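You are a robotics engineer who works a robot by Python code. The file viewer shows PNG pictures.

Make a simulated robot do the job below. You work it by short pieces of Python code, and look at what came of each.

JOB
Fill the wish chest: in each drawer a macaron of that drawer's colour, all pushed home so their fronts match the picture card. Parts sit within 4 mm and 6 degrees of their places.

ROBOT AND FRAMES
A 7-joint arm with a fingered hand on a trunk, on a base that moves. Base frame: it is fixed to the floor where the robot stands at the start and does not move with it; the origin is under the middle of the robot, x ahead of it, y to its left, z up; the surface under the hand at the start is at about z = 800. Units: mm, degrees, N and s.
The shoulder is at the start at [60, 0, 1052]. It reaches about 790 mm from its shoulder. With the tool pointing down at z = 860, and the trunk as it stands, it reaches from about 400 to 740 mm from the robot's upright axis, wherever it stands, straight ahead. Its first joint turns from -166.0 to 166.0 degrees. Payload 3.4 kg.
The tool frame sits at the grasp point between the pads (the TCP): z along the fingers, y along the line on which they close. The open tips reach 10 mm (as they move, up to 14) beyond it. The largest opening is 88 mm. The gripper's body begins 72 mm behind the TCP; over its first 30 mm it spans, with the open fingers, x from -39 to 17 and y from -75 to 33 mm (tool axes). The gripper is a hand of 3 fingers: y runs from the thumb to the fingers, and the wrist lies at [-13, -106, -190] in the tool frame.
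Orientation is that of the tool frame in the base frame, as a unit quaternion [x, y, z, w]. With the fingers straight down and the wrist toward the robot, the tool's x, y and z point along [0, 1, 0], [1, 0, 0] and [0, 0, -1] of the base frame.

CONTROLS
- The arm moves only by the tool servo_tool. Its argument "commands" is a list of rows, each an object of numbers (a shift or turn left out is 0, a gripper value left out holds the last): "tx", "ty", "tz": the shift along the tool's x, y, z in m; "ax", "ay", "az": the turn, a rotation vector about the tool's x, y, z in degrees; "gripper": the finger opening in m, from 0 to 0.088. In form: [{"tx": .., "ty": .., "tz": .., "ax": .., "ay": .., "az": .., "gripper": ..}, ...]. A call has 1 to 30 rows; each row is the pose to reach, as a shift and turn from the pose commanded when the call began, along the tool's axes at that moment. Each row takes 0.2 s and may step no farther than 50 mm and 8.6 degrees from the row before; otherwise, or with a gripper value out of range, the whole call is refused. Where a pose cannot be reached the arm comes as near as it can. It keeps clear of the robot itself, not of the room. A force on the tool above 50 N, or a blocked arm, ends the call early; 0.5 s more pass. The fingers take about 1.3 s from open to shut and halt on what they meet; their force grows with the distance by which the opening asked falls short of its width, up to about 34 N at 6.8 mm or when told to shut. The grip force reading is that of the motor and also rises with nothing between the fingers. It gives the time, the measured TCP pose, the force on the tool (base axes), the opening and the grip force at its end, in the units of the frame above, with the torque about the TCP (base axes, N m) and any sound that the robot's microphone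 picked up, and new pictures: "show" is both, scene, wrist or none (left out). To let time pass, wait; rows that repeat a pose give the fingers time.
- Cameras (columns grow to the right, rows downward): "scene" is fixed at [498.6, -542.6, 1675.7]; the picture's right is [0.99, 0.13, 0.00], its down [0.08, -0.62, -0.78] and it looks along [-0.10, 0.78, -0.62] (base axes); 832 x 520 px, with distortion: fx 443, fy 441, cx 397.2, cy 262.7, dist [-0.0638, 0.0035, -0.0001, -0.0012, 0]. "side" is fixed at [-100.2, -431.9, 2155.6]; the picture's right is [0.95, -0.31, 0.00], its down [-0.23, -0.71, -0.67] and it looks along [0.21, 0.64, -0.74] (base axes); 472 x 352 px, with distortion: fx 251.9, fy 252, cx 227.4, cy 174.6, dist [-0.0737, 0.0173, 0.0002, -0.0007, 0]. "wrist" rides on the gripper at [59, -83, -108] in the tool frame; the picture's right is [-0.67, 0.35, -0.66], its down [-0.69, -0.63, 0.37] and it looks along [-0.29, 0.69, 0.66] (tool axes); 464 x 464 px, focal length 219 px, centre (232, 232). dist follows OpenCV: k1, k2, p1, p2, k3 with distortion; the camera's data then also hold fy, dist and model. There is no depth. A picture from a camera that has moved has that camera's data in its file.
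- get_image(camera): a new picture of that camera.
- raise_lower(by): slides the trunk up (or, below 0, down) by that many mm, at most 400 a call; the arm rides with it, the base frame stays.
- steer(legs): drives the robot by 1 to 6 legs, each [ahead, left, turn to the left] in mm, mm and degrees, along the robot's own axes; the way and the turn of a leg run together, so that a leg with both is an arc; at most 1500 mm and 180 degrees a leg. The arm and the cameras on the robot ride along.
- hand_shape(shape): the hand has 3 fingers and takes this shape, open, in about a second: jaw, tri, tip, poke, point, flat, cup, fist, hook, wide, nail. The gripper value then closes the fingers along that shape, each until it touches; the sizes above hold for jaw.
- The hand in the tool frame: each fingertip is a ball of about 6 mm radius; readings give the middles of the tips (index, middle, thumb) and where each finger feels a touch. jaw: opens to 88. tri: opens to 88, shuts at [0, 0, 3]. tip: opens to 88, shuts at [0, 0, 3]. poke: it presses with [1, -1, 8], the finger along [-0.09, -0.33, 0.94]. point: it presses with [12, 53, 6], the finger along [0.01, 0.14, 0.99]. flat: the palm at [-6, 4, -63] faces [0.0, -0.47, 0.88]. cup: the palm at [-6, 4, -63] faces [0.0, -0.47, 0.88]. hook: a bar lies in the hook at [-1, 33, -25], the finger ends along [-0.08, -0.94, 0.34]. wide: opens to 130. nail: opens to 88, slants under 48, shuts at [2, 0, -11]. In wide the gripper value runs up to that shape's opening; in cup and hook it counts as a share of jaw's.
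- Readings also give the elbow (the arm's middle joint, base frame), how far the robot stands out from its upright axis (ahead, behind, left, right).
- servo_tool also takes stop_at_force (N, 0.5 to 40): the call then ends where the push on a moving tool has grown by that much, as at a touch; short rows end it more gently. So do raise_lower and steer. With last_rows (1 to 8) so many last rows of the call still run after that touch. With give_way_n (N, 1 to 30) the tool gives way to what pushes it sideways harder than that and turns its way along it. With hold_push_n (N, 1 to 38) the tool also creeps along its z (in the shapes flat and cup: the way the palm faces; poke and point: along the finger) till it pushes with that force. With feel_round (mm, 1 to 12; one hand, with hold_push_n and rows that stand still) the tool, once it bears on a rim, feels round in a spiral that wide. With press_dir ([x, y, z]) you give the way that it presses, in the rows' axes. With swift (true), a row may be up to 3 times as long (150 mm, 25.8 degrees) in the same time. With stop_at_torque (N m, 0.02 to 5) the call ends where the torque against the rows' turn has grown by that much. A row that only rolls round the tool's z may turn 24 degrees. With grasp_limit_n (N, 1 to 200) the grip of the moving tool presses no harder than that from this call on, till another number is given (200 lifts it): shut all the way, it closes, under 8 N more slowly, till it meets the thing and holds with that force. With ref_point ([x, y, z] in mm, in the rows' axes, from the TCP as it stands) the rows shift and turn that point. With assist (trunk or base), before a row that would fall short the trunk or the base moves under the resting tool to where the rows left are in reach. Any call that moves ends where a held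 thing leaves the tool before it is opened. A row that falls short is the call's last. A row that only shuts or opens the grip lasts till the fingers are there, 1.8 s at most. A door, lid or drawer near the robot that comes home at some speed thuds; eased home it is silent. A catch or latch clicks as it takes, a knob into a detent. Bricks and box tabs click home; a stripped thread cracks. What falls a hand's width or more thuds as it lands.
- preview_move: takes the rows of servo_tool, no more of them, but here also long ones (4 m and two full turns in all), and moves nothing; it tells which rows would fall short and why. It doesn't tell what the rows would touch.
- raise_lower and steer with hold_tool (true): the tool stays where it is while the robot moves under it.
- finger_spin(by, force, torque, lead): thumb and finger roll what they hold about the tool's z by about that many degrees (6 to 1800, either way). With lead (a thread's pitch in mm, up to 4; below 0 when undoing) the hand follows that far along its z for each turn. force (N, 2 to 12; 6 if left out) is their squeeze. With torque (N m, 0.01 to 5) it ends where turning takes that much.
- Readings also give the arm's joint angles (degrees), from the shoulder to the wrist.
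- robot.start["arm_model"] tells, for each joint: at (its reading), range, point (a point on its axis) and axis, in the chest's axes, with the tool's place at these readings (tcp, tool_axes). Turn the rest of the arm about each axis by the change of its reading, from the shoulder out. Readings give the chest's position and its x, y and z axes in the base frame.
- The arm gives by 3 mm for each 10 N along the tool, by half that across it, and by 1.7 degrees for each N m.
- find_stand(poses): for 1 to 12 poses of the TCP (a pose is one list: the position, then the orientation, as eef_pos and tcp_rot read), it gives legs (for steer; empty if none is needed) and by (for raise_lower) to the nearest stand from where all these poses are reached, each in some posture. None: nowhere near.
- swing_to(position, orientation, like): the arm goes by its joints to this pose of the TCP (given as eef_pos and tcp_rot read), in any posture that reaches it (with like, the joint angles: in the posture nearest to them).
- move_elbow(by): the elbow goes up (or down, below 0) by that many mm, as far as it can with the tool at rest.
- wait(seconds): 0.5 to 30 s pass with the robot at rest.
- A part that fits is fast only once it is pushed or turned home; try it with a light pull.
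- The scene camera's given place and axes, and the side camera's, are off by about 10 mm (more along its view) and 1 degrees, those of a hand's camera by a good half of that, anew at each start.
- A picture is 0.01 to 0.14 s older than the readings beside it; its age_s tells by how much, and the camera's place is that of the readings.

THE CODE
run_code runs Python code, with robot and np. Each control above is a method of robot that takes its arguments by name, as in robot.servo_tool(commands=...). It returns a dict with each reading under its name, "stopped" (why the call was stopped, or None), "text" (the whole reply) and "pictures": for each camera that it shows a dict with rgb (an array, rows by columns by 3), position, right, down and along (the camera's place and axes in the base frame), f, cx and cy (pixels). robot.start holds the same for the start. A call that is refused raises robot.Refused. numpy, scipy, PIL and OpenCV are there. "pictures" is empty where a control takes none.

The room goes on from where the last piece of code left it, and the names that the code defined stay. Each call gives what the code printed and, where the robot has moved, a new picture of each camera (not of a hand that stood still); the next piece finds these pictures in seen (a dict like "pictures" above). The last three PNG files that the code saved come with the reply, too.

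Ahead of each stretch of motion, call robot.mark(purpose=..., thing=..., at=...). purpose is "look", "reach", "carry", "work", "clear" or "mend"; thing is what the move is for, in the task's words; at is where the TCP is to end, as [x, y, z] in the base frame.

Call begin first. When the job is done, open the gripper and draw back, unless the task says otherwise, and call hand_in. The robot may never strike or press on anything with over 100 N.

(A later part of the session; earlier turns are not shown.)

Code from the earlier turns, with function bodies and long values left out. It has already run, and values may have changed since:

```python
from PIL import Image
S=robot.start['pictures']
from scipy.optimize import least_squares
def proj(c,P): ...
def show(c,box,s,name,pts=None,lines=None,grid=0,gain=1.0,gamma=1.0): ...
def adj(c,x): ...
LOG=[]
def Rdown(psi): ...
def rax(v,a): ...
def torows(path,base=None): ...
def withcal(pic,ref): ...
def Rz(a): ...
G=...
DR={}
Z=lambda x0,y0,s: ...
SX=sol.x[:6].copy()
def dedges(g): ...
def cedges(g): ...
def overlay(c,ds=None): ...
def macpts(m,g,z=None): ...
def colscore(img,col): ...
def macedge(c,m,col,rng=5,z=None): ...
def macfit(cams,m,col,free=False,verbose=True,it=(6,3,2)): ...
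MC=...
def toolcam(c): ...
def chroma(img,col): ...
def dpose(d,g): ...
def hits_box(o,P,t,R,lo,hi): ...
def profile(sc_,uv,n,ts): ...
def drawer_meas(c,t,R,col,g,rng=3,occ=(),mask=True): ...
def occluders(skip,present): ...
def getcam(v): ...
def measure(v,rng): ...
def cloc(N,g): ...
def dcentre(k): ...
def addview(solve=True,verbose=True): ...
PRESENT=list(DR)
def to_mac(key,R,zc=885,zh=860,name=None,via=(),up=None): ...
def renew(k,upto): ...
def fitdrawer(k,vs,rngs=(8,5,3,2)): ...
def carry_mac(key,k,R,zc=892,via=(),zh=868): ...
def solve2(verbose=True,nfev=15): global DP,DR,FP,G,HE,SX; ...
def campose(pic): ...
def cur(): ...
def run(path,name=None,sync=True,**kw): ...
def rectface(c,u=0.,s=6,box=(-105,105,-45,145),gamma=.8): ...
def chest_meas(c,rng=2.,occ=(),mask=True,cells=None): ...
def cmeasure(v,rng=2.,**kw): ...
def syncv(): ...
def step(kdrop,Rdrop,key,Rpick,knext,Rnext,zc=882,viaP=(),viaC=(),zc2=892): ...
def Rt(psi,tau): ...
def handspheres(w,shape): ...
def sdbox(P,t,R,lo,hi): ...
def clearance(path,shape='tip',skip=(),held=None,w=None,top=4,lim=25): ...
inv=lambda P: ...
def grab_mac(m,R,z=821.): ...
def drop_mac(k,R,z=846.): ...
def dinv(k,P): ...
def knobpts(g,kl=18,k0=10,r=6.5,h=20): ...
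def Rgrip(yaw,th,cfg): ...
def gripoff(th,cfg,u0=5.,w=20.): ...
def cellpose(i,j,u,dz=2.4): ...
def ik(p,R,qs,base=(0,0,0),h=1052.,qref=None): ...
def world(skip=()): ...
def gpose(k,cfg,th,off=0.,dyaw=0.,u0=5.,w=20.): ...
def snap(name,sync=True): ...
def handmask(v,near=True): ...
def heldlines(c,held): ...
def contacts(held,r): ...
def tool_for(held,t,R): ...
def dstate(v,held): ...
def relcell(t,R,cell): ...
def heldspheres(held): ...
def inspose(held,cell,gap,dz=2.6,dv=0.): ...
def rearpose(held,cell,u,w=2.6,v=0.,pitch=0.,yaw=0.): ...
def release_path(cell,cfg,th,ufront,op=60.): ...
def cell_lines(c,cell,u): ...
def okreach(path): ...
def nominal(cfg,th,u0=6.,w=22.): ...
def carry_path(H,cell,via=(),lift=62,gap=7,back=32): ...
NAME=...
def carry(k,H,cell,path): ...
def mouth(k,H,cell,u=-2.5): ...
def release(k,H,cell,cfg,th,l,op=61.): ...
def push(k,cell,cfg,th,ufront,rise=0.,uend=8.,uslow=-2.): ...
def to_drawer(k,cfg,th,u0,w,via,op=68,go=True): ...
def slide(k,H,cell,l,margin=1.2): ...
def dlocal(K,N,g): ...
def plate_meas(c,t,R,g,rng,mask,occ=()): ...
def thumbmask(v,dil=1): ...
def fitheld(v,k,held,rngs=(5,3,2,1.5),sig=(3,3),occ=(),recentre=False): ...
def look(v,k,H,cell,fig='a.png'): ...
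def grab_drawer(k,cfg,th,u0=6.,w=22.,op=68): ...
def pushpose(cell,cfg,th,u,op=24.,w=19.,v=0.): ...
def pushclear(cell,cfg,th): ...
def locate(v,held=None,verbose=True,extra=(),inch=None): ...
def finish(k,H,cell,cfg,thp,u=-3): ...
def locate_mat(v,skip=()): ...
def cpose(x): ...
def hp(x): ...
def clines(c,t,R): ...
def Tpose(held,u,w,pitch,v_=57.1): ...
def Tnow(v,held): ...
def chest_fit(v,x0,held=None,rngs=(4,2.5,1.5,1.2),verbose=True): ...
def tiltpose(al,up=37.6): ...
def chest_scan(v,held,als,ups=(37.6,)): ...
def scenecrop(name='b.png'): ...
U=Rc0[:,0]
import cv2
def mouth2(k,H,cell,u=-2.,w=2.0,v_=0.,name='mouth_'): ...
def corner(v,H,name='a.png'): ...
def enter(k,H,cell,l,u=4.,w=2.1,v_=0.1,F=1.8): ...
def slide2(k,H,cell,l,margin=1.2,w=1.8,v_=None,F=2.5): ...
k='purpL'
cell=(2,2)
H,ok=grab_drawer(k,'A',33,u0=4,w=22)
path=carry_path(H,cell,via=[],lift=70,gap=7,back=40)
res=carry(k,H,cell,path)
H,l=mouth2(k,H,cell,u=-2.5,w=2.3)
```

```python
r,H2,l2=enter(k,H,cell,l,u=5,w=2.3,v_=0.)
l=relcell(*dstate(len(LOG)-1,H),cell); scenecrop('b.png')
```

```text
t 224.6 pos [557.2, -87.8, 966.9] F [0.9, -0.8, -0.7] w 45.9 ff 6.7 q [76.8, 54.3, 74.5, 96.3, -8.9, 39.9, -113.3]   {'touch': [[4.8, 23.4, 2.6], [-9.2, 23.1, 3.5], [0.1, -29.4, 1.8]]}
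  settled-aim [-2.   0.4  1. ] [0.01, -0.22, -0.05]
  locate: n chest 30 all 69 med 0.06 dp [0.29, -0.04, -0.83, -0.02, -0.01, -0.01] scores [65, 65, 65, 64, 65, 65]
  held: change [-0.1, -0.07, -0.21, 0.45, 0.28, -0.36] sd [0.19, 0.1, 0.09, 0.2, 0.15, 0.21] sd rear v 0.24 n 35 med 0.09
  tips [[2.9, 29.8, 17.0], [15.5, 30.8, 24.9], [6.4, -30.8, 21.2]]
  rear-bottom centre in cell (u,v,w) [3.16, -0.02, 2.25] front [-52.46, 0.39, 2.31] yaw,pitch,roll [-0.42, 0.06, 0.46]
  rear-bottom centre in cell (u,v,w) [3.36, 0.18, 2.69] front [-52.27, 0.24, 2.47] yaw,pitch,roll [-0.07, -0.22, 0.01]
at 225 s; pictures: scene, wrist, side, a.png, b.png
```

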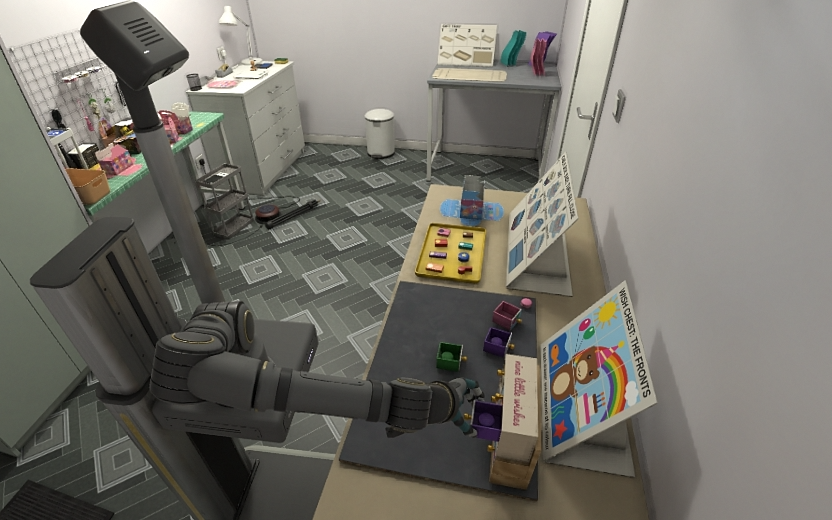

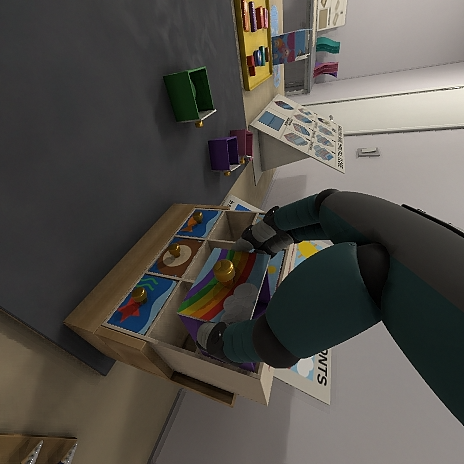

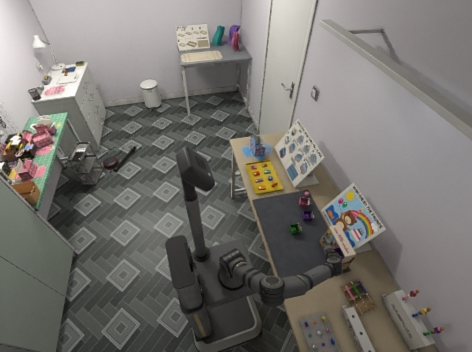

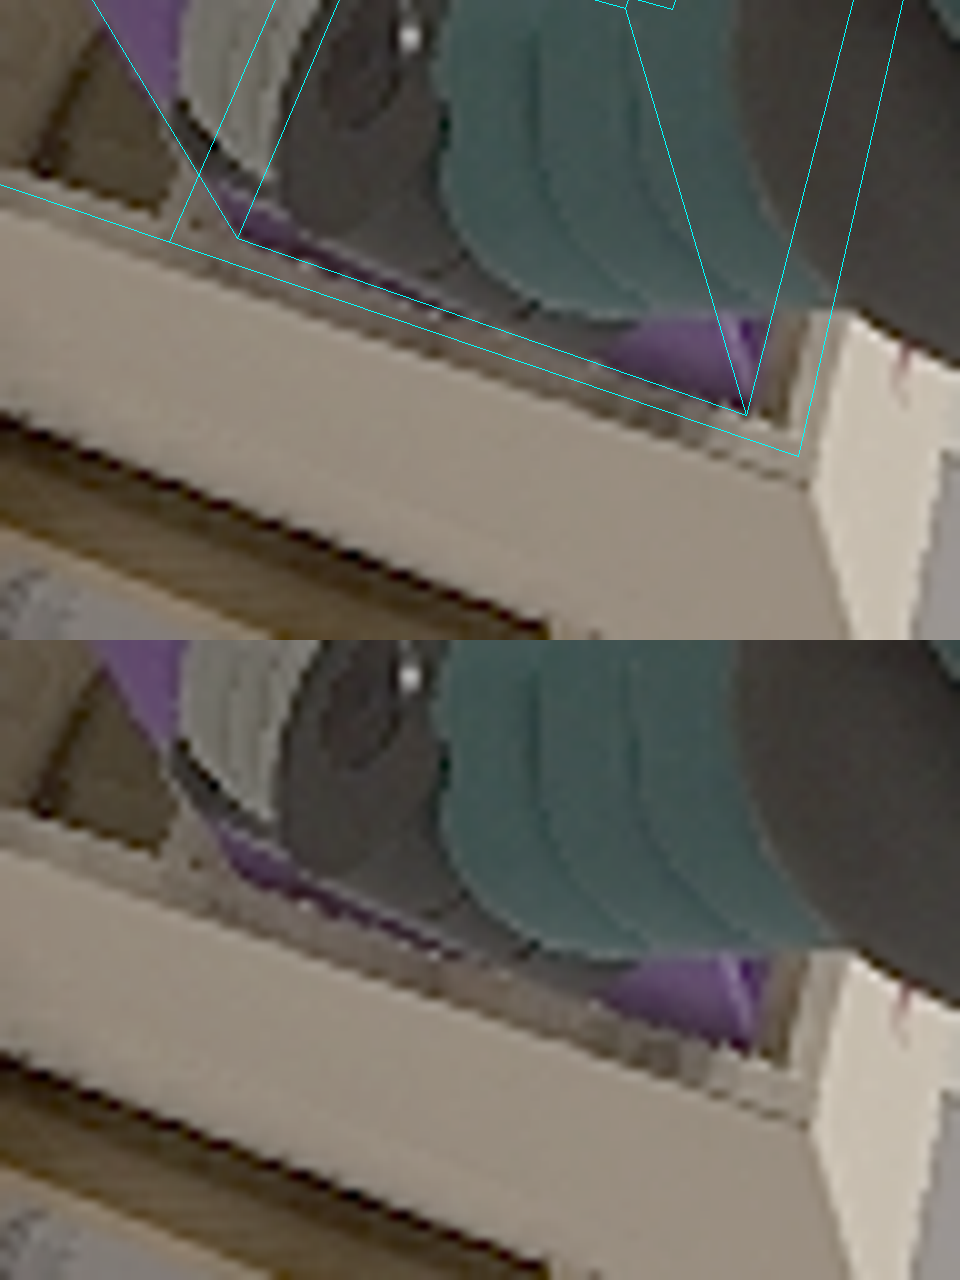

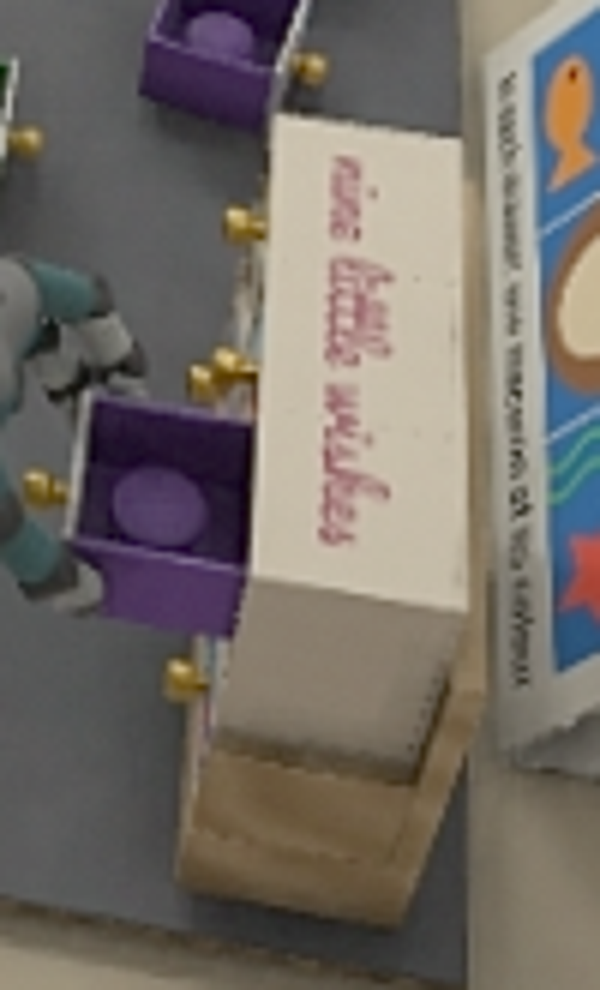

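```python
r,l=slide2(k,H,cell,l,w=1.9)
if not r['stopped'] and l[0]>29: r=release(k,H,cell,'A',33,l)
```

```text
depth 32.8 [('chest', 1.9, 'middle', 5), ('pinkL.knob', 8.7, 'middle', 5)]
t 226.3 pos [586.3, -90.4, 965.0] F [0.3, 0.6, -0.6] w 45.9 ff 7.0 q [69.6, 56.9, 71.2, 87.5, -10.0, 42.4, -112.7]   {'touch': [[5.2, 23.0, 3.6], [-9.4, 23.0, 3.8], [0.3, -29.5, 1.6]]}
  settled-aim [ 1.9  1.2 -1.7] [0.13, -0.15, -0.1]
  locate: n chest 38 all 77 med 0.08 dp [-1.52, -1.21, 1.15, -0.08, 0.0, 0.08] scores [72, 72, 72, 72, 72, 72]
  rear-bottom centre in cell (u,v,w) [33.21, -0.0, 1.5] front [-22.42, 0.02, 1.37] yaw,pitch,roll [-0.03, -0.14, 0.07]
  shift -2.6 [('chest', 1.5, 'middle', 1), ('pinkL.knob', 6.2, 'middle', 0)]
t 231.0 pos [561.8, -90.6, 962.6] F [-0.1, -0.4, 0.5] w 24.7 ff 0.0 q [70.0, 59.7, 72.5, 83.7, -10.8, 55.3, -119.7]   {}
  settled-aim [ 0.4 -0.1  1.1] [0.05, 0.16, 0.32]
  locate: n chest 23 all 56 med 0.05 dp [-0.46, 0.0, -0.14, -0.02, -0.0, 0.02] scores [52, 53, 52, 53, 52, 52]
at 231 s; pictures: scene, wrist, side, b.png, a.png
```

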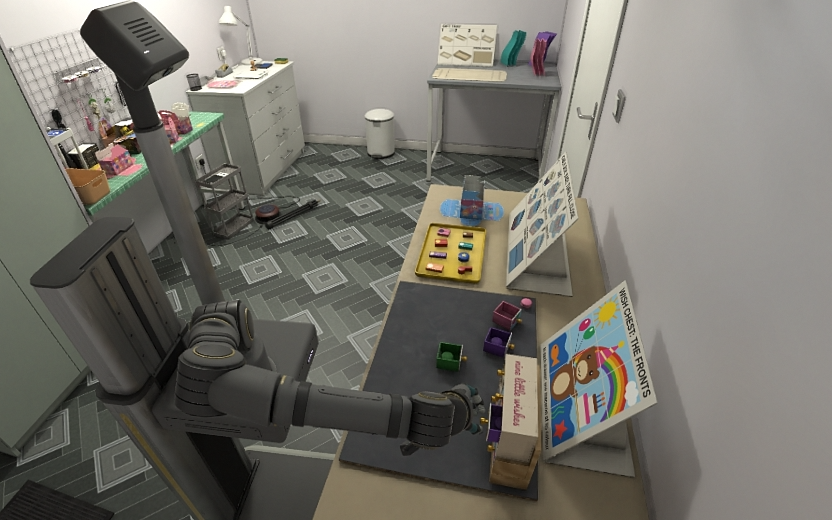

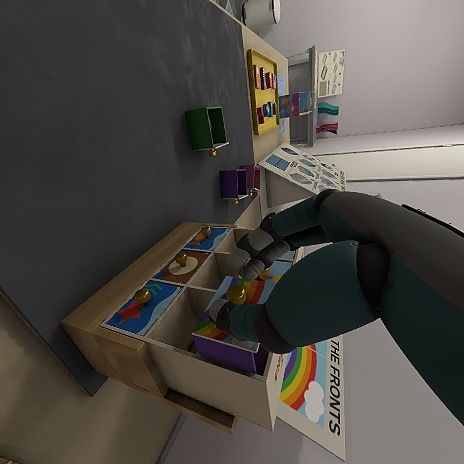

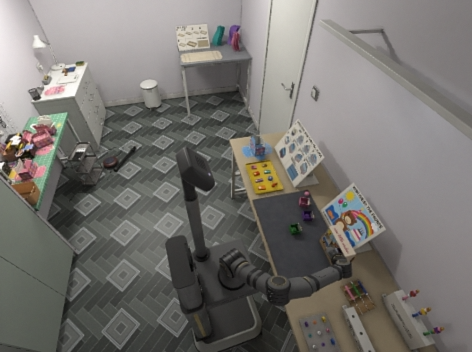

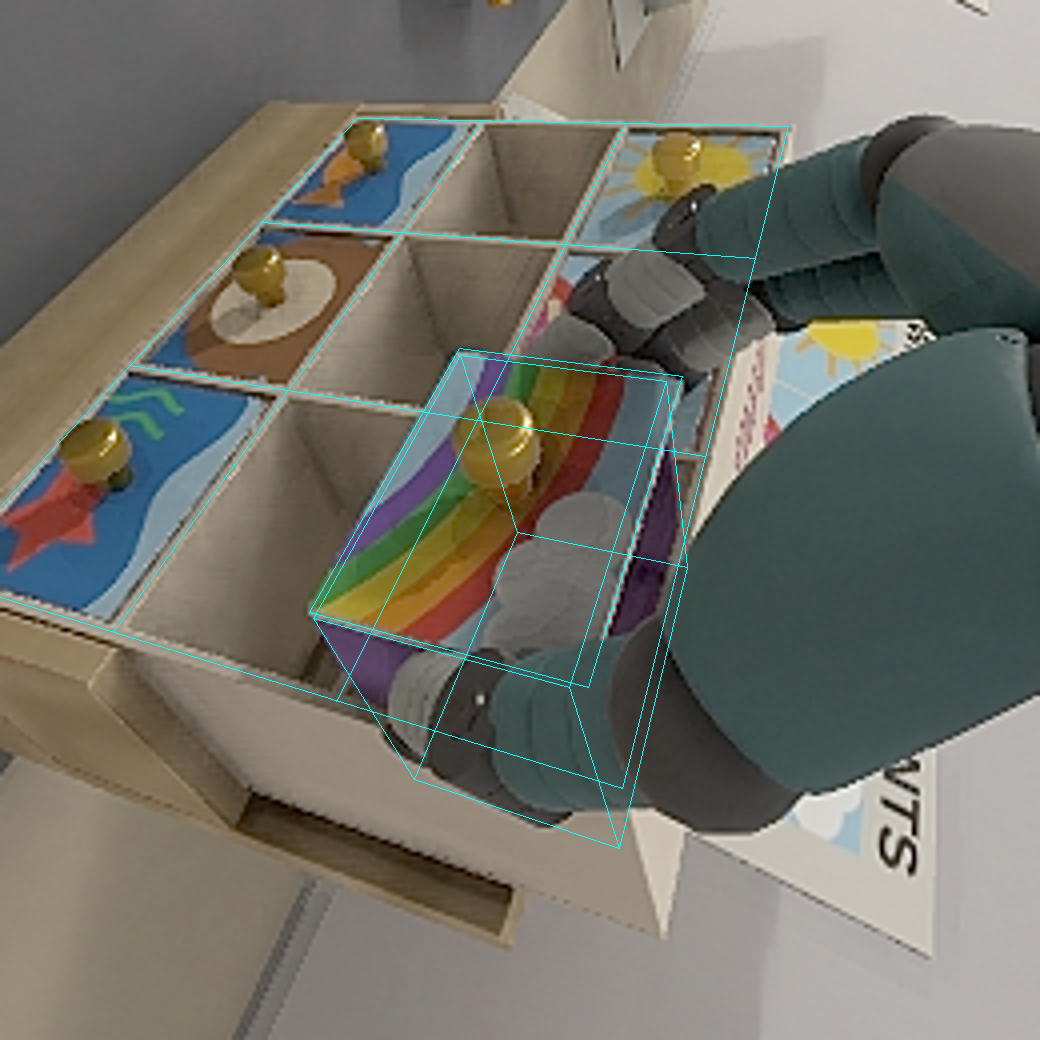

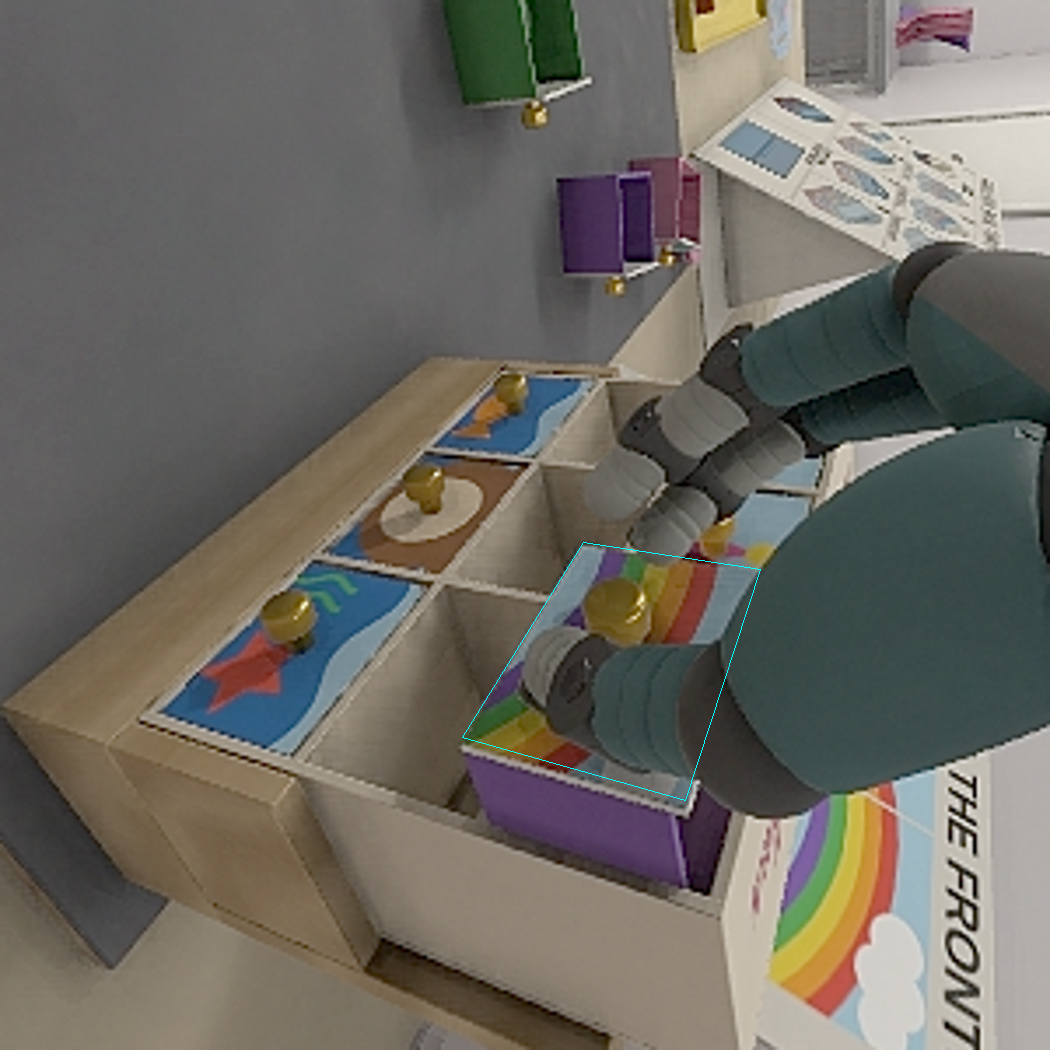

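```python
r,tp_=push(k,cell,'A',33,l[0]-G['D'],rise=0); print(r['stopped']); scenecrop('b.png')
```

```text
t 233.8 pos [593.3, -93.9, 962.5] F [-1.4, 0.4, -0.5] w 25.4 ff 0.0 q [62.3, 62.3, 69.7, 73.5, -12.1, 58.1, -119.1] STOP stopped in row 11: the force on the tool changed by as much as was asked; the commanded pose now lies on the row's line, as far along as the tool got {'touch': [None, [-11.7, 16.0, 9.3], None]}
  settled-aim [-6.2  1.4  0.7] [-0.41, 0.21, 0.03]
  locate: n chest 32 all 67 med 0.07 dp [-0.45, -0.16, -0.8, -0.02, -0.0, -0.02] scores [62, 62, 62, 62, 62, 62]
  tips in cell [[-16.1, 17.1, 15.0], [-4.7, 18.4, 22.4], [-6.7, -18.5, 18.5]]
stopped in row 11: the force on the tool changed by as much as was asked; the commanded pose now lies on the row's line, as far along as the tool got
at 234 s; pictures: scene, wrist, side, a.png, b.png
```

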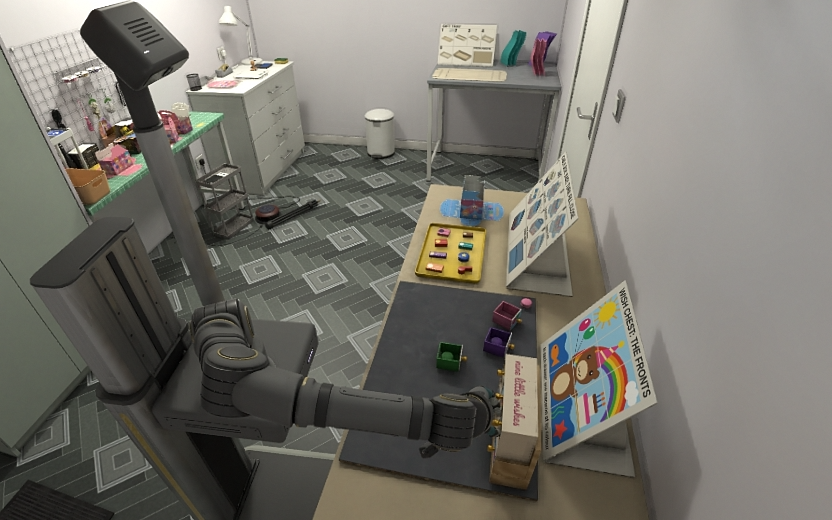

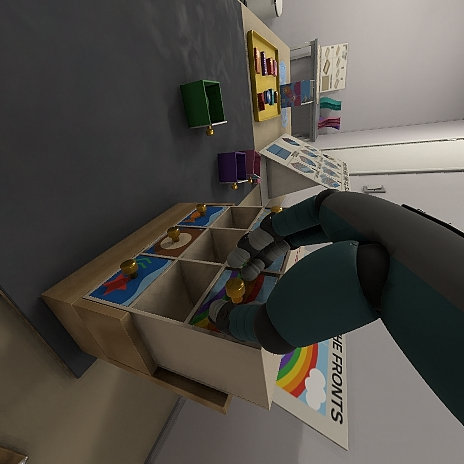

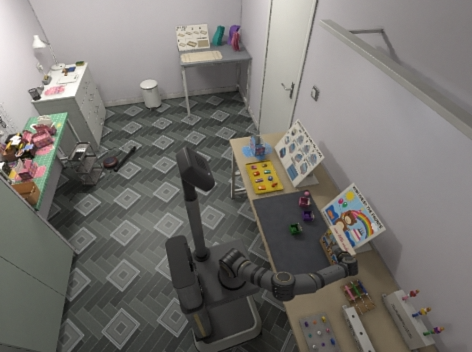

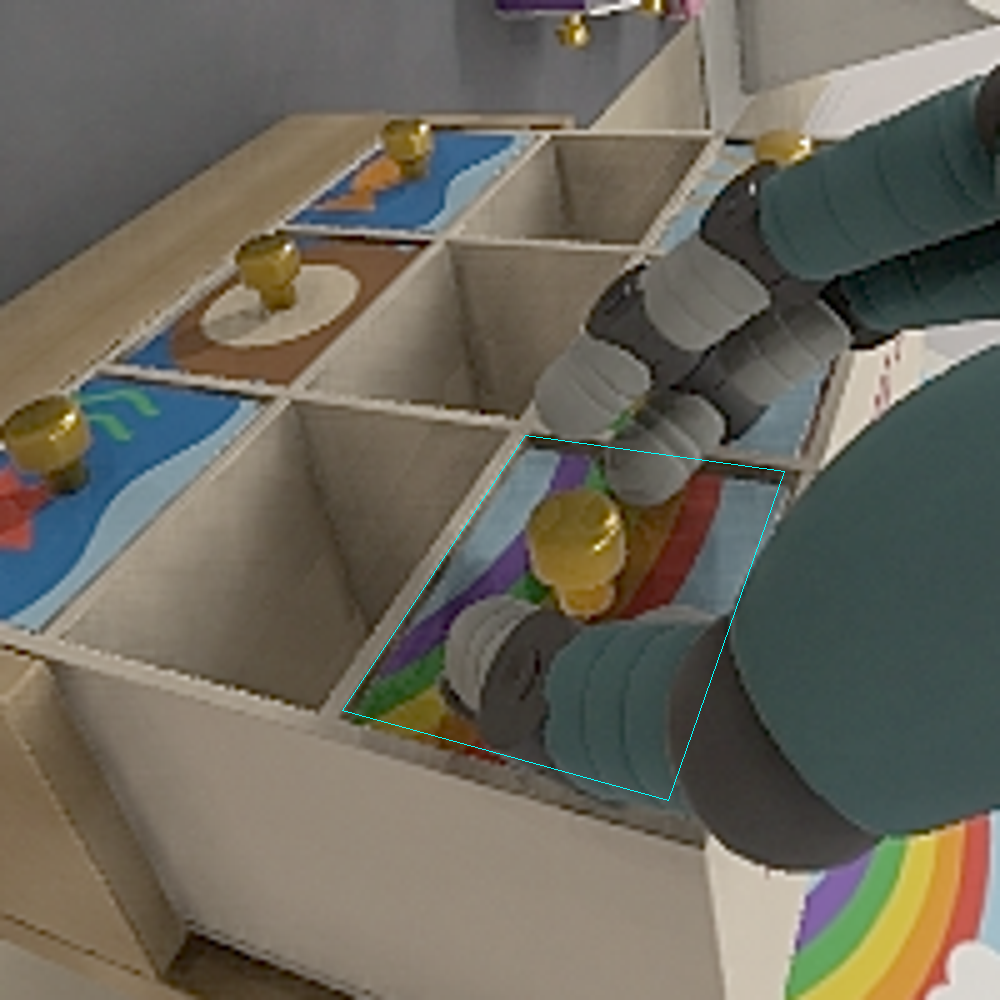

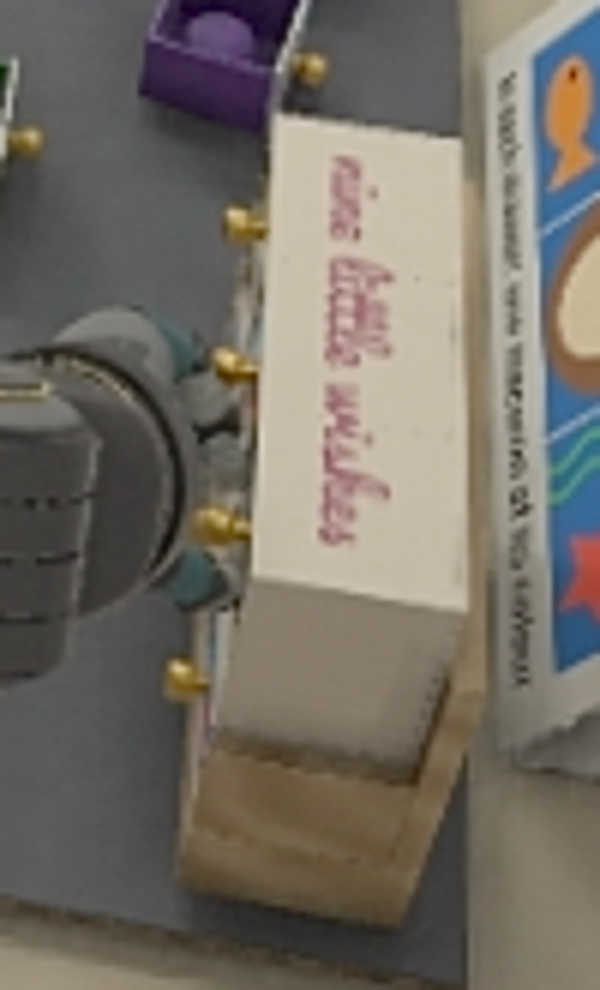

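```python
s2=withcal(robot.get_image(camera='scene')['pictures']['scene'],adj(S['scene'],SX))
W=world(); L=[]
for kk in ('card','card2'):
    t,R,lo,hi=W[kk]; C=np.array([[a,b,c_] for a in (lo[0],hi[0]) for b in (lo[1],hi[1]) for c_ in (lo[2],hi[2])])
    for i in range(8):
        for j in range(i):
            if (C[i]!=C[j]).sum()==1: L.append(proj(s2,t+C[[i,j]]@R.T))
show(s2,(370,140,700,500),3.5,'b.png',gamma=.7,lines=L+overlay(s2,PRESENT))
```

```text
at 234 s; pictures: b.png
```

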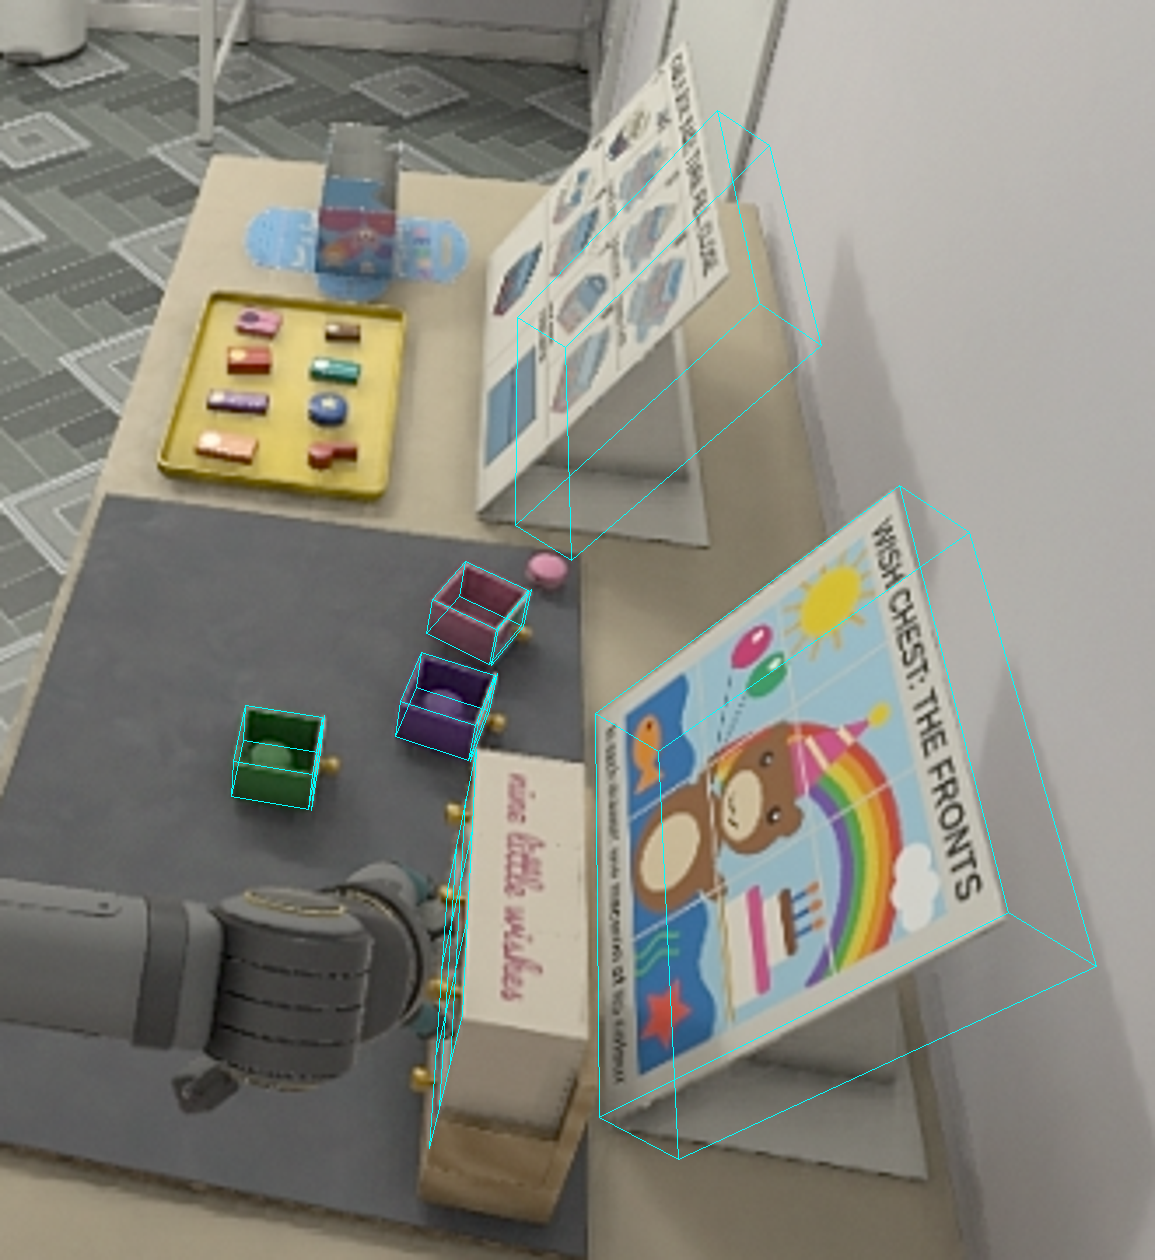

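```python
def front_warp(c,k,s=5):
    t,R=dpose(DR[k],G); vv,ww=np.meshgrid(np.linspace(26,-26,52*s),np.linspace(40,0,40*s))
    P=t+np.stack([0*vv-.5,vv,ww],-1).reshape(-1,3)@R.T; uv=proj(c,P).astype(np.float32).reshape(*vv.shape,2)
    return cv2.remap(c['rgb'],uv[...,0],uv[...,1],cv2.INTER_CUBIC)
rows=[]
for kk in ('pinkR','purpR','greenM'):
    t,R=dpose(DR[kk],G); cand=[]
    for v in range(len(LOG)):
        c=getcam(v); d=c['position']-t; cs=-(d@R[:,0])/np.linalg.norm(d)
        uv=proj(c,[t+[0,0,20]])[0]
        if cs>0.03 and 0<uv[0]<464 and 0<uv[1]<464 and (t-c['position'])@c['along']>0: cand.append((cs/np.linalg.norm(d)*52*219,v))
    cand.sort(reverse=True); print(kk,[(round(a,1),b) for a,b in cand[:6]])
    ims=[front_warp(s2,kk)]+[front_warp(getcam(v),kk) for a,v in cand[:4]]
    while len(ims)<5: ims.append(ims[0]*0)
    rows.append(np.hstack(ims))
im=np.vstack(rows); Image.fromarray((255*(im/255.)**.7).astype(np.uint8)).save('a.png')
# second card
uv=np.array([[506.9,286.0],[578,218],[565.7,152.9],[509.1,214.3]])
def res(x):
    R=Rz(x[2])@rax([0,1,0],30.5); P=np.array([x[0],x[1],804.])+np.array([[0,0,0],[0,0,x[3]],[0,x[4],x[3]],[0,x[4],0]])@R.T
    return (proj(s2,P)-uv).ravel()
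s=least_squares(res,[680,470,-5.6,285,320]); print(s.x.round(1),s.fun.round(1)); C2=s.x
```

```text
pinkR [(np.float64(3.5), 46), (np.float64(3.5), 69), (np.float64(2.7), 44), (np.float64(2.5), 67), (np.float64(2.5), 61), (np.float64(2.5), 68)]
purpR []
greenM []
[671.5 468.3  -5.5 297.1 409.2] [-0.4 -0.3  0.4  0.2 -0.2  0.1  0.2 -0. ]
at 234 s; pictures: a.png
```

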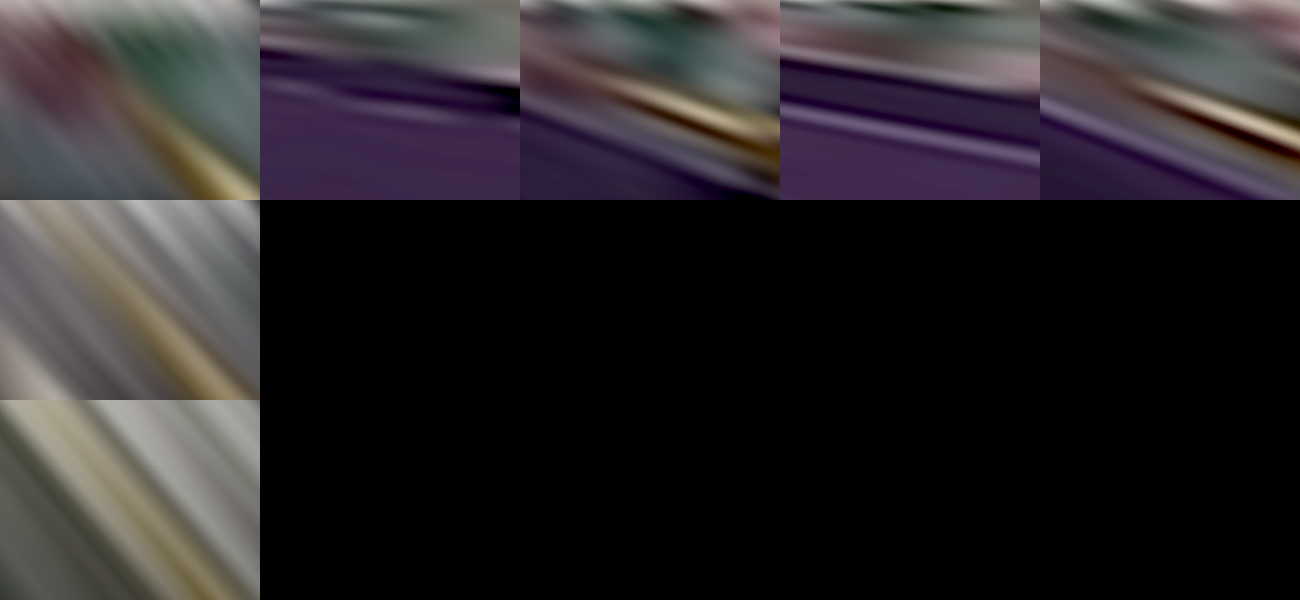

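```python
_w0=world
def world(skip=()):
    W=_w0(skip); W['card2']=(np.array([671.5,468.3,804.]),Rz(-5.5)@rax([0,1,0],30.5),(0,0,0),(60,410,297)); return W
NAME.update(pinkR='pink drawer with the balloons',purpR='last purple drawer',greenM='last green drawer')
P0=list(PRESENT); print(P0)
for kk,cfg,ths,pres in (('pinkR','B',(26,30,34,38),P0),('pinkR','A',(16,20,24),P0),('purpR','A',(15,18,21,24,27),['greenM','purpR']),('greenM','A',(20,26,33),['greenM'])):
    PRESENT[:]=pres
    for th in ths:
        pg,Rg=gpose(kk,cfg,th,0,0,4,22); wr=pg+Rg@np.array([-13,-106,-190.])
        print(kk,cfg,th,'wrist',wr.round(0),[(a,b,c_) for a,b,c_,d in clearance([(pg,Rg,66),(pg-Rg[:,2]*32,Rg,66),(pg-Rg[:,2]*80,Rg,66)],'jaw',top=5,lim=40)])
PRESENT[:]=P0
for cfg,ths in (('A',(15,18,21,24)),('B',(26,30,34,38))):
    for th in ths:
        Hn=nominal(cfg,th,4,22); ct=(np.array([[5,29,3],[-9,29,3],[0,-30,2.]])-Hn[0])@Hn[1]; dep=G['D']-(ct[:,0].max()+7.2)
        for cl in ((0,1),(1,1),(2,1)):
            p_,R_=rearpose(Hn,cl,dep,2); Sp,nm=handspheres(60,'jaw'); P=p_+Sp[:,:3]@R_.T; o={}
            for kk,b in world().items():
                d=sdbox(P,*b)-Sp[:,3]
                for n in set(nm):
                    m=round(float(min(d[a] for a in range(len(nm)) if nm[a]==n)),0)
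                    if m<9: o[kk+':'+n]=m
            print(cfg,th,cl,round(dep,1),o)
```

```text
['greenM', 'purpR', 'pinkR']
pinkR B 26 wrist [696. 171. 996.] [('pinkR', 6.5, 'thumb'), ('mat', 9.4, 'middle'), ('purpR', 20.5, 'thumb'), ('pinkR.knob', 26.7, 'middle')]
pinkR B 30 wrist [706. 165. 989.] [('pinkR', 6.4, 'thumb'), ('mat', 8.9, 'middle'), ('purpR', 19.9, 'thumb'), ('pinkR.knob', 26.7, 'middle')]
pinkR B 34 wrist [716. 159. 981.] [('pinkR', 6.6, 'thumb'), ('mat', 8.5, 'middle'), ('purpR', 19.4, 'thumb'), ('pinkR.knob', 26.7, 'middle'), ('card', 37.8, 'body')]
pinkR B 38 wrist [725. 153. 972.] [('pinkR', 6.7, 'thumb'), ('mat', 8.1, 'middle'), ('purpR', 18.6, 'thumb'), ('card', 25.7, 'body'), ('pinkR.knob', 26.7, 'middle')]
pinkR A 16 wrist [ 765.  379. 1017.] [('pinkR', 6.7, 'thumb'), ('mat', 11.7, 'index'), ('purpR', 17.0, 'index'), ('pinkR.knob', 26.7, 'index'), ('card2', 31.0, 'wrist')]
pinkR A 20 wrist [ 776.  372. 1014.] [('pinkR', 6.7, 'thumb'), ('mat', 11.5, 'index'), ('purpR', 16.4, 'index'), ('pinkR.knob', 26.7, 'index'), ('card2', 34.7, 'wrist')]
pinkR A 24 wrist [ 787.  365. 1010.] [('pinkR', 6.7, 'thumb'), ('mat', 11.2, 'index'), ('purpR', 15.7, 'index'), ('pinkR.knob', 26.7, 'index'), ('purpR.knob', 38.4, 'index')]
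purpR A 15 wrist [ 716.  304. 1018.] [('purpR', 6.7, 'thumb'), ('mat', 11.8, 'index'), ('card', 26.5, 'cam'), ('purpR.knob', 26.7, 'index')]
purpR A 18 wrist [ 725.  301. 1015.] [('purpR', 6.7, 'thumb'), ('mat', 11.6, 'index'), ('card', 20.4, 'cam'), ('purpR.knob', 26.7, 'index')]
purpR A 21 wrist [ 734.  298. 1013.] [('purpR', 6.7, 'thumb'), ('mat', 11.4, 'index'), ('card', 14.4, 'cam'), ('purpR.knob', 26.7, 'index')]
purpR A 24 wrist [ 743.  294. 1010.] [('purpR', 6.7, 'thumb'), ('card', 8.6, 'cam'), ('mat', 11.2, 'index'), ('purpR.knob', 26.7, 'index')]
purpR A 27 wrist [ 752.  291. 1006.] [('card', 3.1, 'cam'), ('purpR', 6.7, 'thumb'), ('mat', 11.1, 'index'), ('purpR.knob', 26.7, 'index')]
greenM A 20 wrist [ 594.  261. 1014.] [('greenM', 6.7, 'thumb'), ('mat', 11.5, 'index'), ('greenM.knob', 26.7, 'index')]
greenM A 26 wrist [ 613.  258. 1007.] [('greenM', 6.7, 'thumb'), ('mat', 11.1, 'index'), ('greenM.knob', 26.7, 'index')]
greenM A 33 wrist [634. 256. 997.] [('greenM', 6.7, 'thumb'), ('mat', 10.8, 'index'), ('greenM.knob', 26.7, 'index')]
A 15 (0, 1) 30.9 {'chest:middle': 3.0, 'pinkL.knob:thumb': 5.0}
A 15 (1, 1) 30.9 {'chest:middle': 1.0, 'greenN.knob:middle': -2.0, 'purpL.knob:thumb': 5.0}
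A 15 (2, 1) 30.9 {'chest:middle': 1.0, 'pinkL.knob:middle': -2.0}
A 18 (0, 1) 31.1 {'chest:middle': 3.0, 'pinkL.knob:thumb': 6.0}
A 18 (1, 1) 31.1 {'chest:middle': 1.0, 'greenN.knob:middle': -2.0, 'purpL.knob:thumb': 6.0}
A 18 (2, 1) 31.1 {'chest:middle': 1.0, 'pinkL.knob:middle': -2.0}
A 21 (0, 1) 31.4 {'chest:middle': 3.0, 'pinkL.knob:thumb': 8.0}
A 21 (1, 1) 31.4 {'chest:middle': 1.0, 'greenN.knob:middle': -2.0, 'purpL.knob:thumb': 8.0}
A 21 (2, 1) 31.4 {'chest:middle': 1.0, 'pinkL.knob:middle': -2.0}
A 24 (0, 1) 31.6 {'chest:middle': 3.0}
A 24 (1, 1) 31.6 {'chest:middle': 1.0, 'greenN.knob:middle': -1.0}
A 24 (2, 1) 31.6 {'chest:middle': 1.0, 'pinkL.knob:middle': -1.0}
B 26 (0, 1) 31.8 {'chest:thumb': 7.0, 'chest:index': 1.0, 'pinkL.knob:index': 2.0}
B 26 (1, 1) 31.8 {'chest:thumb': 6.0, 'chest:index': 1.0, 'greenN.knob:thumb': 7.0, 'purpL.knob:index': 2.0}
B 26 (2, 1) 31.8 {'chest:thumb': 6.0, 'chest:index': 3.0, 'pinkL.knob:thumb': 7.0}
B 30 (0, 1) 32.3 {'chest:thumb': 7.0, 'chest:index': 1.0, 'pinkL.knob:index': 3.0}
B 30 (1, 1) 32.3 {'chest:thumb': 6.0, 'chest:index': 1.0, 'purpL.knob:index': 3.0}
B 30 (2, 1) 32.3 {'chest:thumb': 6.0, 'chest:index': 3.0}
B 34 (0, 1) 32.8 {'chest:thumb': 7.0, 'chest:index': 1.0, 'pinkL.knob:index': 5.0}
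B 34 (1, 1) 32.8 {'chest:thumb': 6.0, 'chest:index': 1.0, 'purpL.knob:index': 5.0}
B 34 (2, 1) 32.8 {'chest:thumb': 6.0, 'chest:index': 3.0}
B 38 (0, 1) 33.4 {'chest:thumb': 7.0, 'chest:index': 1.0, 'pinkL.knob:index': 6.0}
B 38 (1, 1) 33.4 {'chest:thumb': 5.0, 'chest:index': 1.0, 'purpL.knob:index': 6.0}
B 38 (2, 1) 33.4 {'chest:thumb': 5.0, 'chest:index': 3.0}
at 234 s; pictures: none, as the robot has not moved
```

```python
def yawpose(H,pc,yaw):
    Rd=Rz(yaw); return tool_for(H,np.array(pc,float),Rd)
m=MC['k3'][1]; Rm=Rdown(10.4)
keys={'k3':(np.array([*m,821.]),Rm),'drop':(np.array([*dcentre('pinkR'),846.]),Rm),'pinkR':gpose('pinkR','B',34,0,0,4,22),'purpR':gpose('purpR','A',18,0,0,4,22),'greenM':gpose('greenM','A',30,0,0,4,22)}
HB=nominal('B',34,4,22); HA=nominal('A',18,4,22); HG=nominal('A',30,4,22)
keys['insB']=rearpose(HB,(0,1),-32); keys['pushB']=pushpose((0,1),'B',34,2)
for cl in ((1,1),(2,1)):
    keys['insA%d'%cl[0]]=rearpose(HA,cl,-32); keys['pushA%d'%cl[0]]=pushpose(cl,'A',33,2)
keys['midB']=yawpose(HB,(610,170,910),70); keys['midA']=yawpose(HA,(590,130,910),262)
for bx,by in ((140,150),(160,150),(180,150),(160,190),(180,190),(200,170)):
    o={}
    for kk,(p_,R_) in keys.items():
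        wr=p_+R_@np.array([-13,-106,-190.]); o[kk]=int(np.linalg.norm(wr-[60+bx,by,1096]))
    print(bx,by,o)
bx,by=170,165
for kk,(p_,R_) in keys.items():
    best=None
    for qs in ([0,30,0,100,0,45,0],[40,50,60,100,-10,40,-110],[-40,50,-60,100,10,40,110],[0,50,0,60,0,70,90]):
        q,e=ik(p_,R_,np.array(qs,float),(bx,by,0),1096.)
        if best is None or e<best[1]-.01: best=(q,e)
    print(kk,best[0].round(0),round(best[1],2))
```

```text
140 150 {'k3': 471, 'drop': 386, 'pinkR': 528, 'purpR': 552, 'greenM': 448, 'insB': 232, 'pushB': 311, 'insA1': 391, 'pushA1': 435, 'insA2': 430, 'pushA2': 472, 'midB': 277, 'midA': 292}
160 150 {'k3': 453, 'drop': 368, 'pinkR': 508, 'purpR': 533, 'greenM': 429, 'insB': 212, 'pushB': 291, 'insA1': 377, 'pushA1': 420, 'insA2': 418, 'pushA2': 459, 'midB': 257, 'midA': 273}
180 150 {'k3': 436, 'drop': 349, 'pinkR': 489, 'purpR': 514, 'greenM': 410, 'insB': 192, 'pushB': 271, 'insA1': 364, 'pushA1': 407, 'insA2': 406, 'pushA2': 447, 'midB': 238, 'midA': 253}
160 190 {'k3': 437, 'drop': 354, 'pinkR': 509, 'purpR': 523, 'greenM': 421, 'insB': 217, 'pushB': 295, 'insA1': 408, 'pushA1': 450, 'insA2': 451, 'pushA2': 491, 'midB': 267, 'midA': 271}
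180 190 {'k3': 419, 'drop': 336, 'pinkR': 490, 'purpR': 503, 'greenM': 402, 'insB': 198, 'pushB': 275, 'insA1': 396, 'pushA1': 437, 'insA2': 440, 'pushA2': 479, 'midB': 248, 'midA': 251}
200 170 {'k3': 410, 'drop': 324, 'pinkR': 470, 'purpR': 489, 'greenM': 386, 'insB': 175, 'pushB': 253, 'insA1': 368, 'pushA1': 409, 'insA2': 413, 'pushA2': 452, 'midB': 223, 'midA': 231}
k3 [-35.  50. -11.  95. -74.   4.  93.] 0.0
drop [-29.  34.  -9. 119.  20.  -9.  -8.] 0.0
pinkR [ 26.  72.  40.  74.  12.  52. -62.] 0.0
purpR [-27.  65. -20.  65.  -5.  85. 117.] 0.0
greenM [-37.  52. -28. 101.  -6.  69. 101.] 0.0
insB [ -14.   11.  -19.  147.  -98.   36. -164.] 24.98
pushB [-59.  41. -65. 136. 121. -10.  -3.] 0.0
insA1 [  93.   37.   49.  111.   13.   57. -145.] 0.0
pushA1 [  87.   50.   50.   99.   12.   57. -158.] 0.0
insA2 [  90.   42.   43.   99.   11.   65. -148.] 0.0
pushA2 [  85.   55.   46.   87.   11.   66. -160.] 0.0
midB [  36.   12.   23.  143.  130.   25. -109.] 0.0
midA [-14.   5. -10. 141. -91.  21.  91.] 0.0
at 234 s; pictures: none, as the robot has not moved
```

```python
def seqB(thB=30,thA=18,clA=(2,1)):
    HB=nominal('B',thB,4,22); HA=nominal('A',thA,4,22); up=lambda z,d:(z[0]+[0,0,d],z[1]); bk=lambda z,d:(z[0]-z[1][:,2]*d,z[1])
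    k3=(np.array([*m,821.]),Rm); dr=(np.array([*dcentre('pinkR'),846.]),Rm); gB=gpose('pinkR','B',thB,0,0,4,22); gA=gpose('purpR','A',thA,0,0,4,22)
    pB=pushpose((0,1),'B',thB,2)
    return [('k3up',up(k3,70)),('k3',k3),('k3up2',up(k3,70)),('drop',dr),('dropup',up(dr,50)),('gBpre',bk(gB,60)),('gB',gB),('gBup',up(gB,70)),('midB',yawpose(HB,(610,150,900),70)),('insB',rearpose(HB,(0,1),-30)),('inB',rearpose(HB,(0,1),32)),('pushB',pB),('backB',(pB[0]-U*30,pB[1])),
            ('over',(np.array([580,150,930.]),Rgrip(170,0,'A'))),('gApre',bk(gA,70)),('gA',gA),('gAup',up(gA,70)),('midA',yawpose(HA,(560,140,900),255)),('insA',rearpose(HA,clA,-30)),('inA',rearpose(HA,clA,31)),('pushA',pushpose(clA,'A',30,2))]
def shifted(seq,b):
    p,R=cur(); rows=[(p-U*40,R,24.),(np.array([500,0,980.]),Rdown(45),24.)]+[(z[0]-np.array(b),z[1],24.) for n,z in seq]
    pr=robot.preview_move(commands=torows(rows)); print(b,pr['text'][:900]); return pr
sq=seqB()
print([(i+3,n) for i,(n,z) in enumerate(sq)])
for b in ((130,190,20),(140,200,20),(145,220,25)):
    print({n:int(np.linalg.norm(z[0]+z[1]@np.array([-13,-106,-190.])-[60+b[0],b[1],1051+b[2]])) for n,z in sq})
    pr=shifted(sq,b)
```

```text
[(3, 'k3up'), (4, 'k3'), (5, 'k3up2'), (6, 'drop'), (7, 'dropup'), (8, 'gBpre'), (9, 'gB'), (10, 'gBup'), (11, 'midB'), (12, 'insB'), (13, 'inB'), (14, 'pushB'), (15, 'backB'), (16, 'over'), (17, 'gApre'), (18, 'gA'), (19, 'gAup'), (20, 'midA'), (21, 'insA'), (22, 'inA'), (23, 'pushA')]
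{'k3up': 457, 'k3': 460, 'k3up2': 457, 'drop': 380, 'dropup': 379, 'gBpre': 543, 'gB': 523, 'gBup': 516, 'midB': 302, 'insB': 259, 'inB': 320, 'pushB': 334, 'backB': 304, 'over': 404, 'gApre': 565, 'gA': 549, 'gAup': 546, 'midA': 280, 'insA': 470, 'inA': 513, 'pushA': 515}
(130, 190, 20) would fall short: row 12, 13, 14, 15, 16, 17, 18, 19, 20 (row 12: joint 7 at its end (1 is at the shoulder); short by 21.0 mm and 40.0 degrees; another posture of the arm reaches the last pose; with assist the robot looks for a place from which the rows are in reach)
fingertips at the last pose, as now bent (base frame): [[459.0, -266.0, 890.0], [471.0, -265.0, 897.0], [466.0, -303.0, 893.0]]
{'k3up': 444, 'k3': 448, 'k3up2': 444, 'drop': 368, 'dropup': 366, 'gBpre': 534, 'gB': 514, 'gBup': 507, 'midB': 296, 'insB': 251, 'inB': 312, 'pushB': 326, 'backB': 296, 'over': 392, 'gApre': 553, 'gA': 537, 'gAup': 534, 'midA': 269, 'insA': 473, 'inA': 514, 'pushA': 517}
(140, 200, 20) would fall short: row 12, 13, 14, 15, 16, 17, 18, 19, 20, 21 (row 12: joint 7 at its end (1 is at the shoulder); short by 21.0 mm and 41.0 degrees; another posture of the arm reaches the last pose; with assist the robot looks for a place from which the rows are in reach)
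fingertips at the last pose, as now bent (base frame): [[449.0, -276.0, 890.0], [461.0, -275.0, 897.0], [456.0, -313.0, 893.0]]
{'k3up': 432, 'k3': 437, 'k3up2': 432, 'drop': 359, 'dropup': 357, 'gBpre': 532, 'gB': 511, 'gBup': 504, 'midB': 299, 'insB': 251, 'inB': 312, 'pushB': 325, 'backB': 296, 'over': 384, 'gApre': 545, 'gA': 529, 'gAup': 526, 'midA': 264, 'insA': 486, 'inA': 526, 'pushA': 529}
(145, 220, 25) would fall short: row 12, 13, 14, 15, 16, 17, 18, 19, 20 (row 12: joint 7 at its end (1 is at the shoulder); short by 23.0 mm and 46.0 degrees; another posture of the arm reaches the last pose; with assist the robot looks for a place from which the rows are in reach)
fingertips at the last pose, as now bent (base frame): [[444.0, -296.0, 885.0], [456.0, -295.0, 892.0], [451.0, -333.0, 888.0]]
at 234 s; pictures: scene, wrist, side
```

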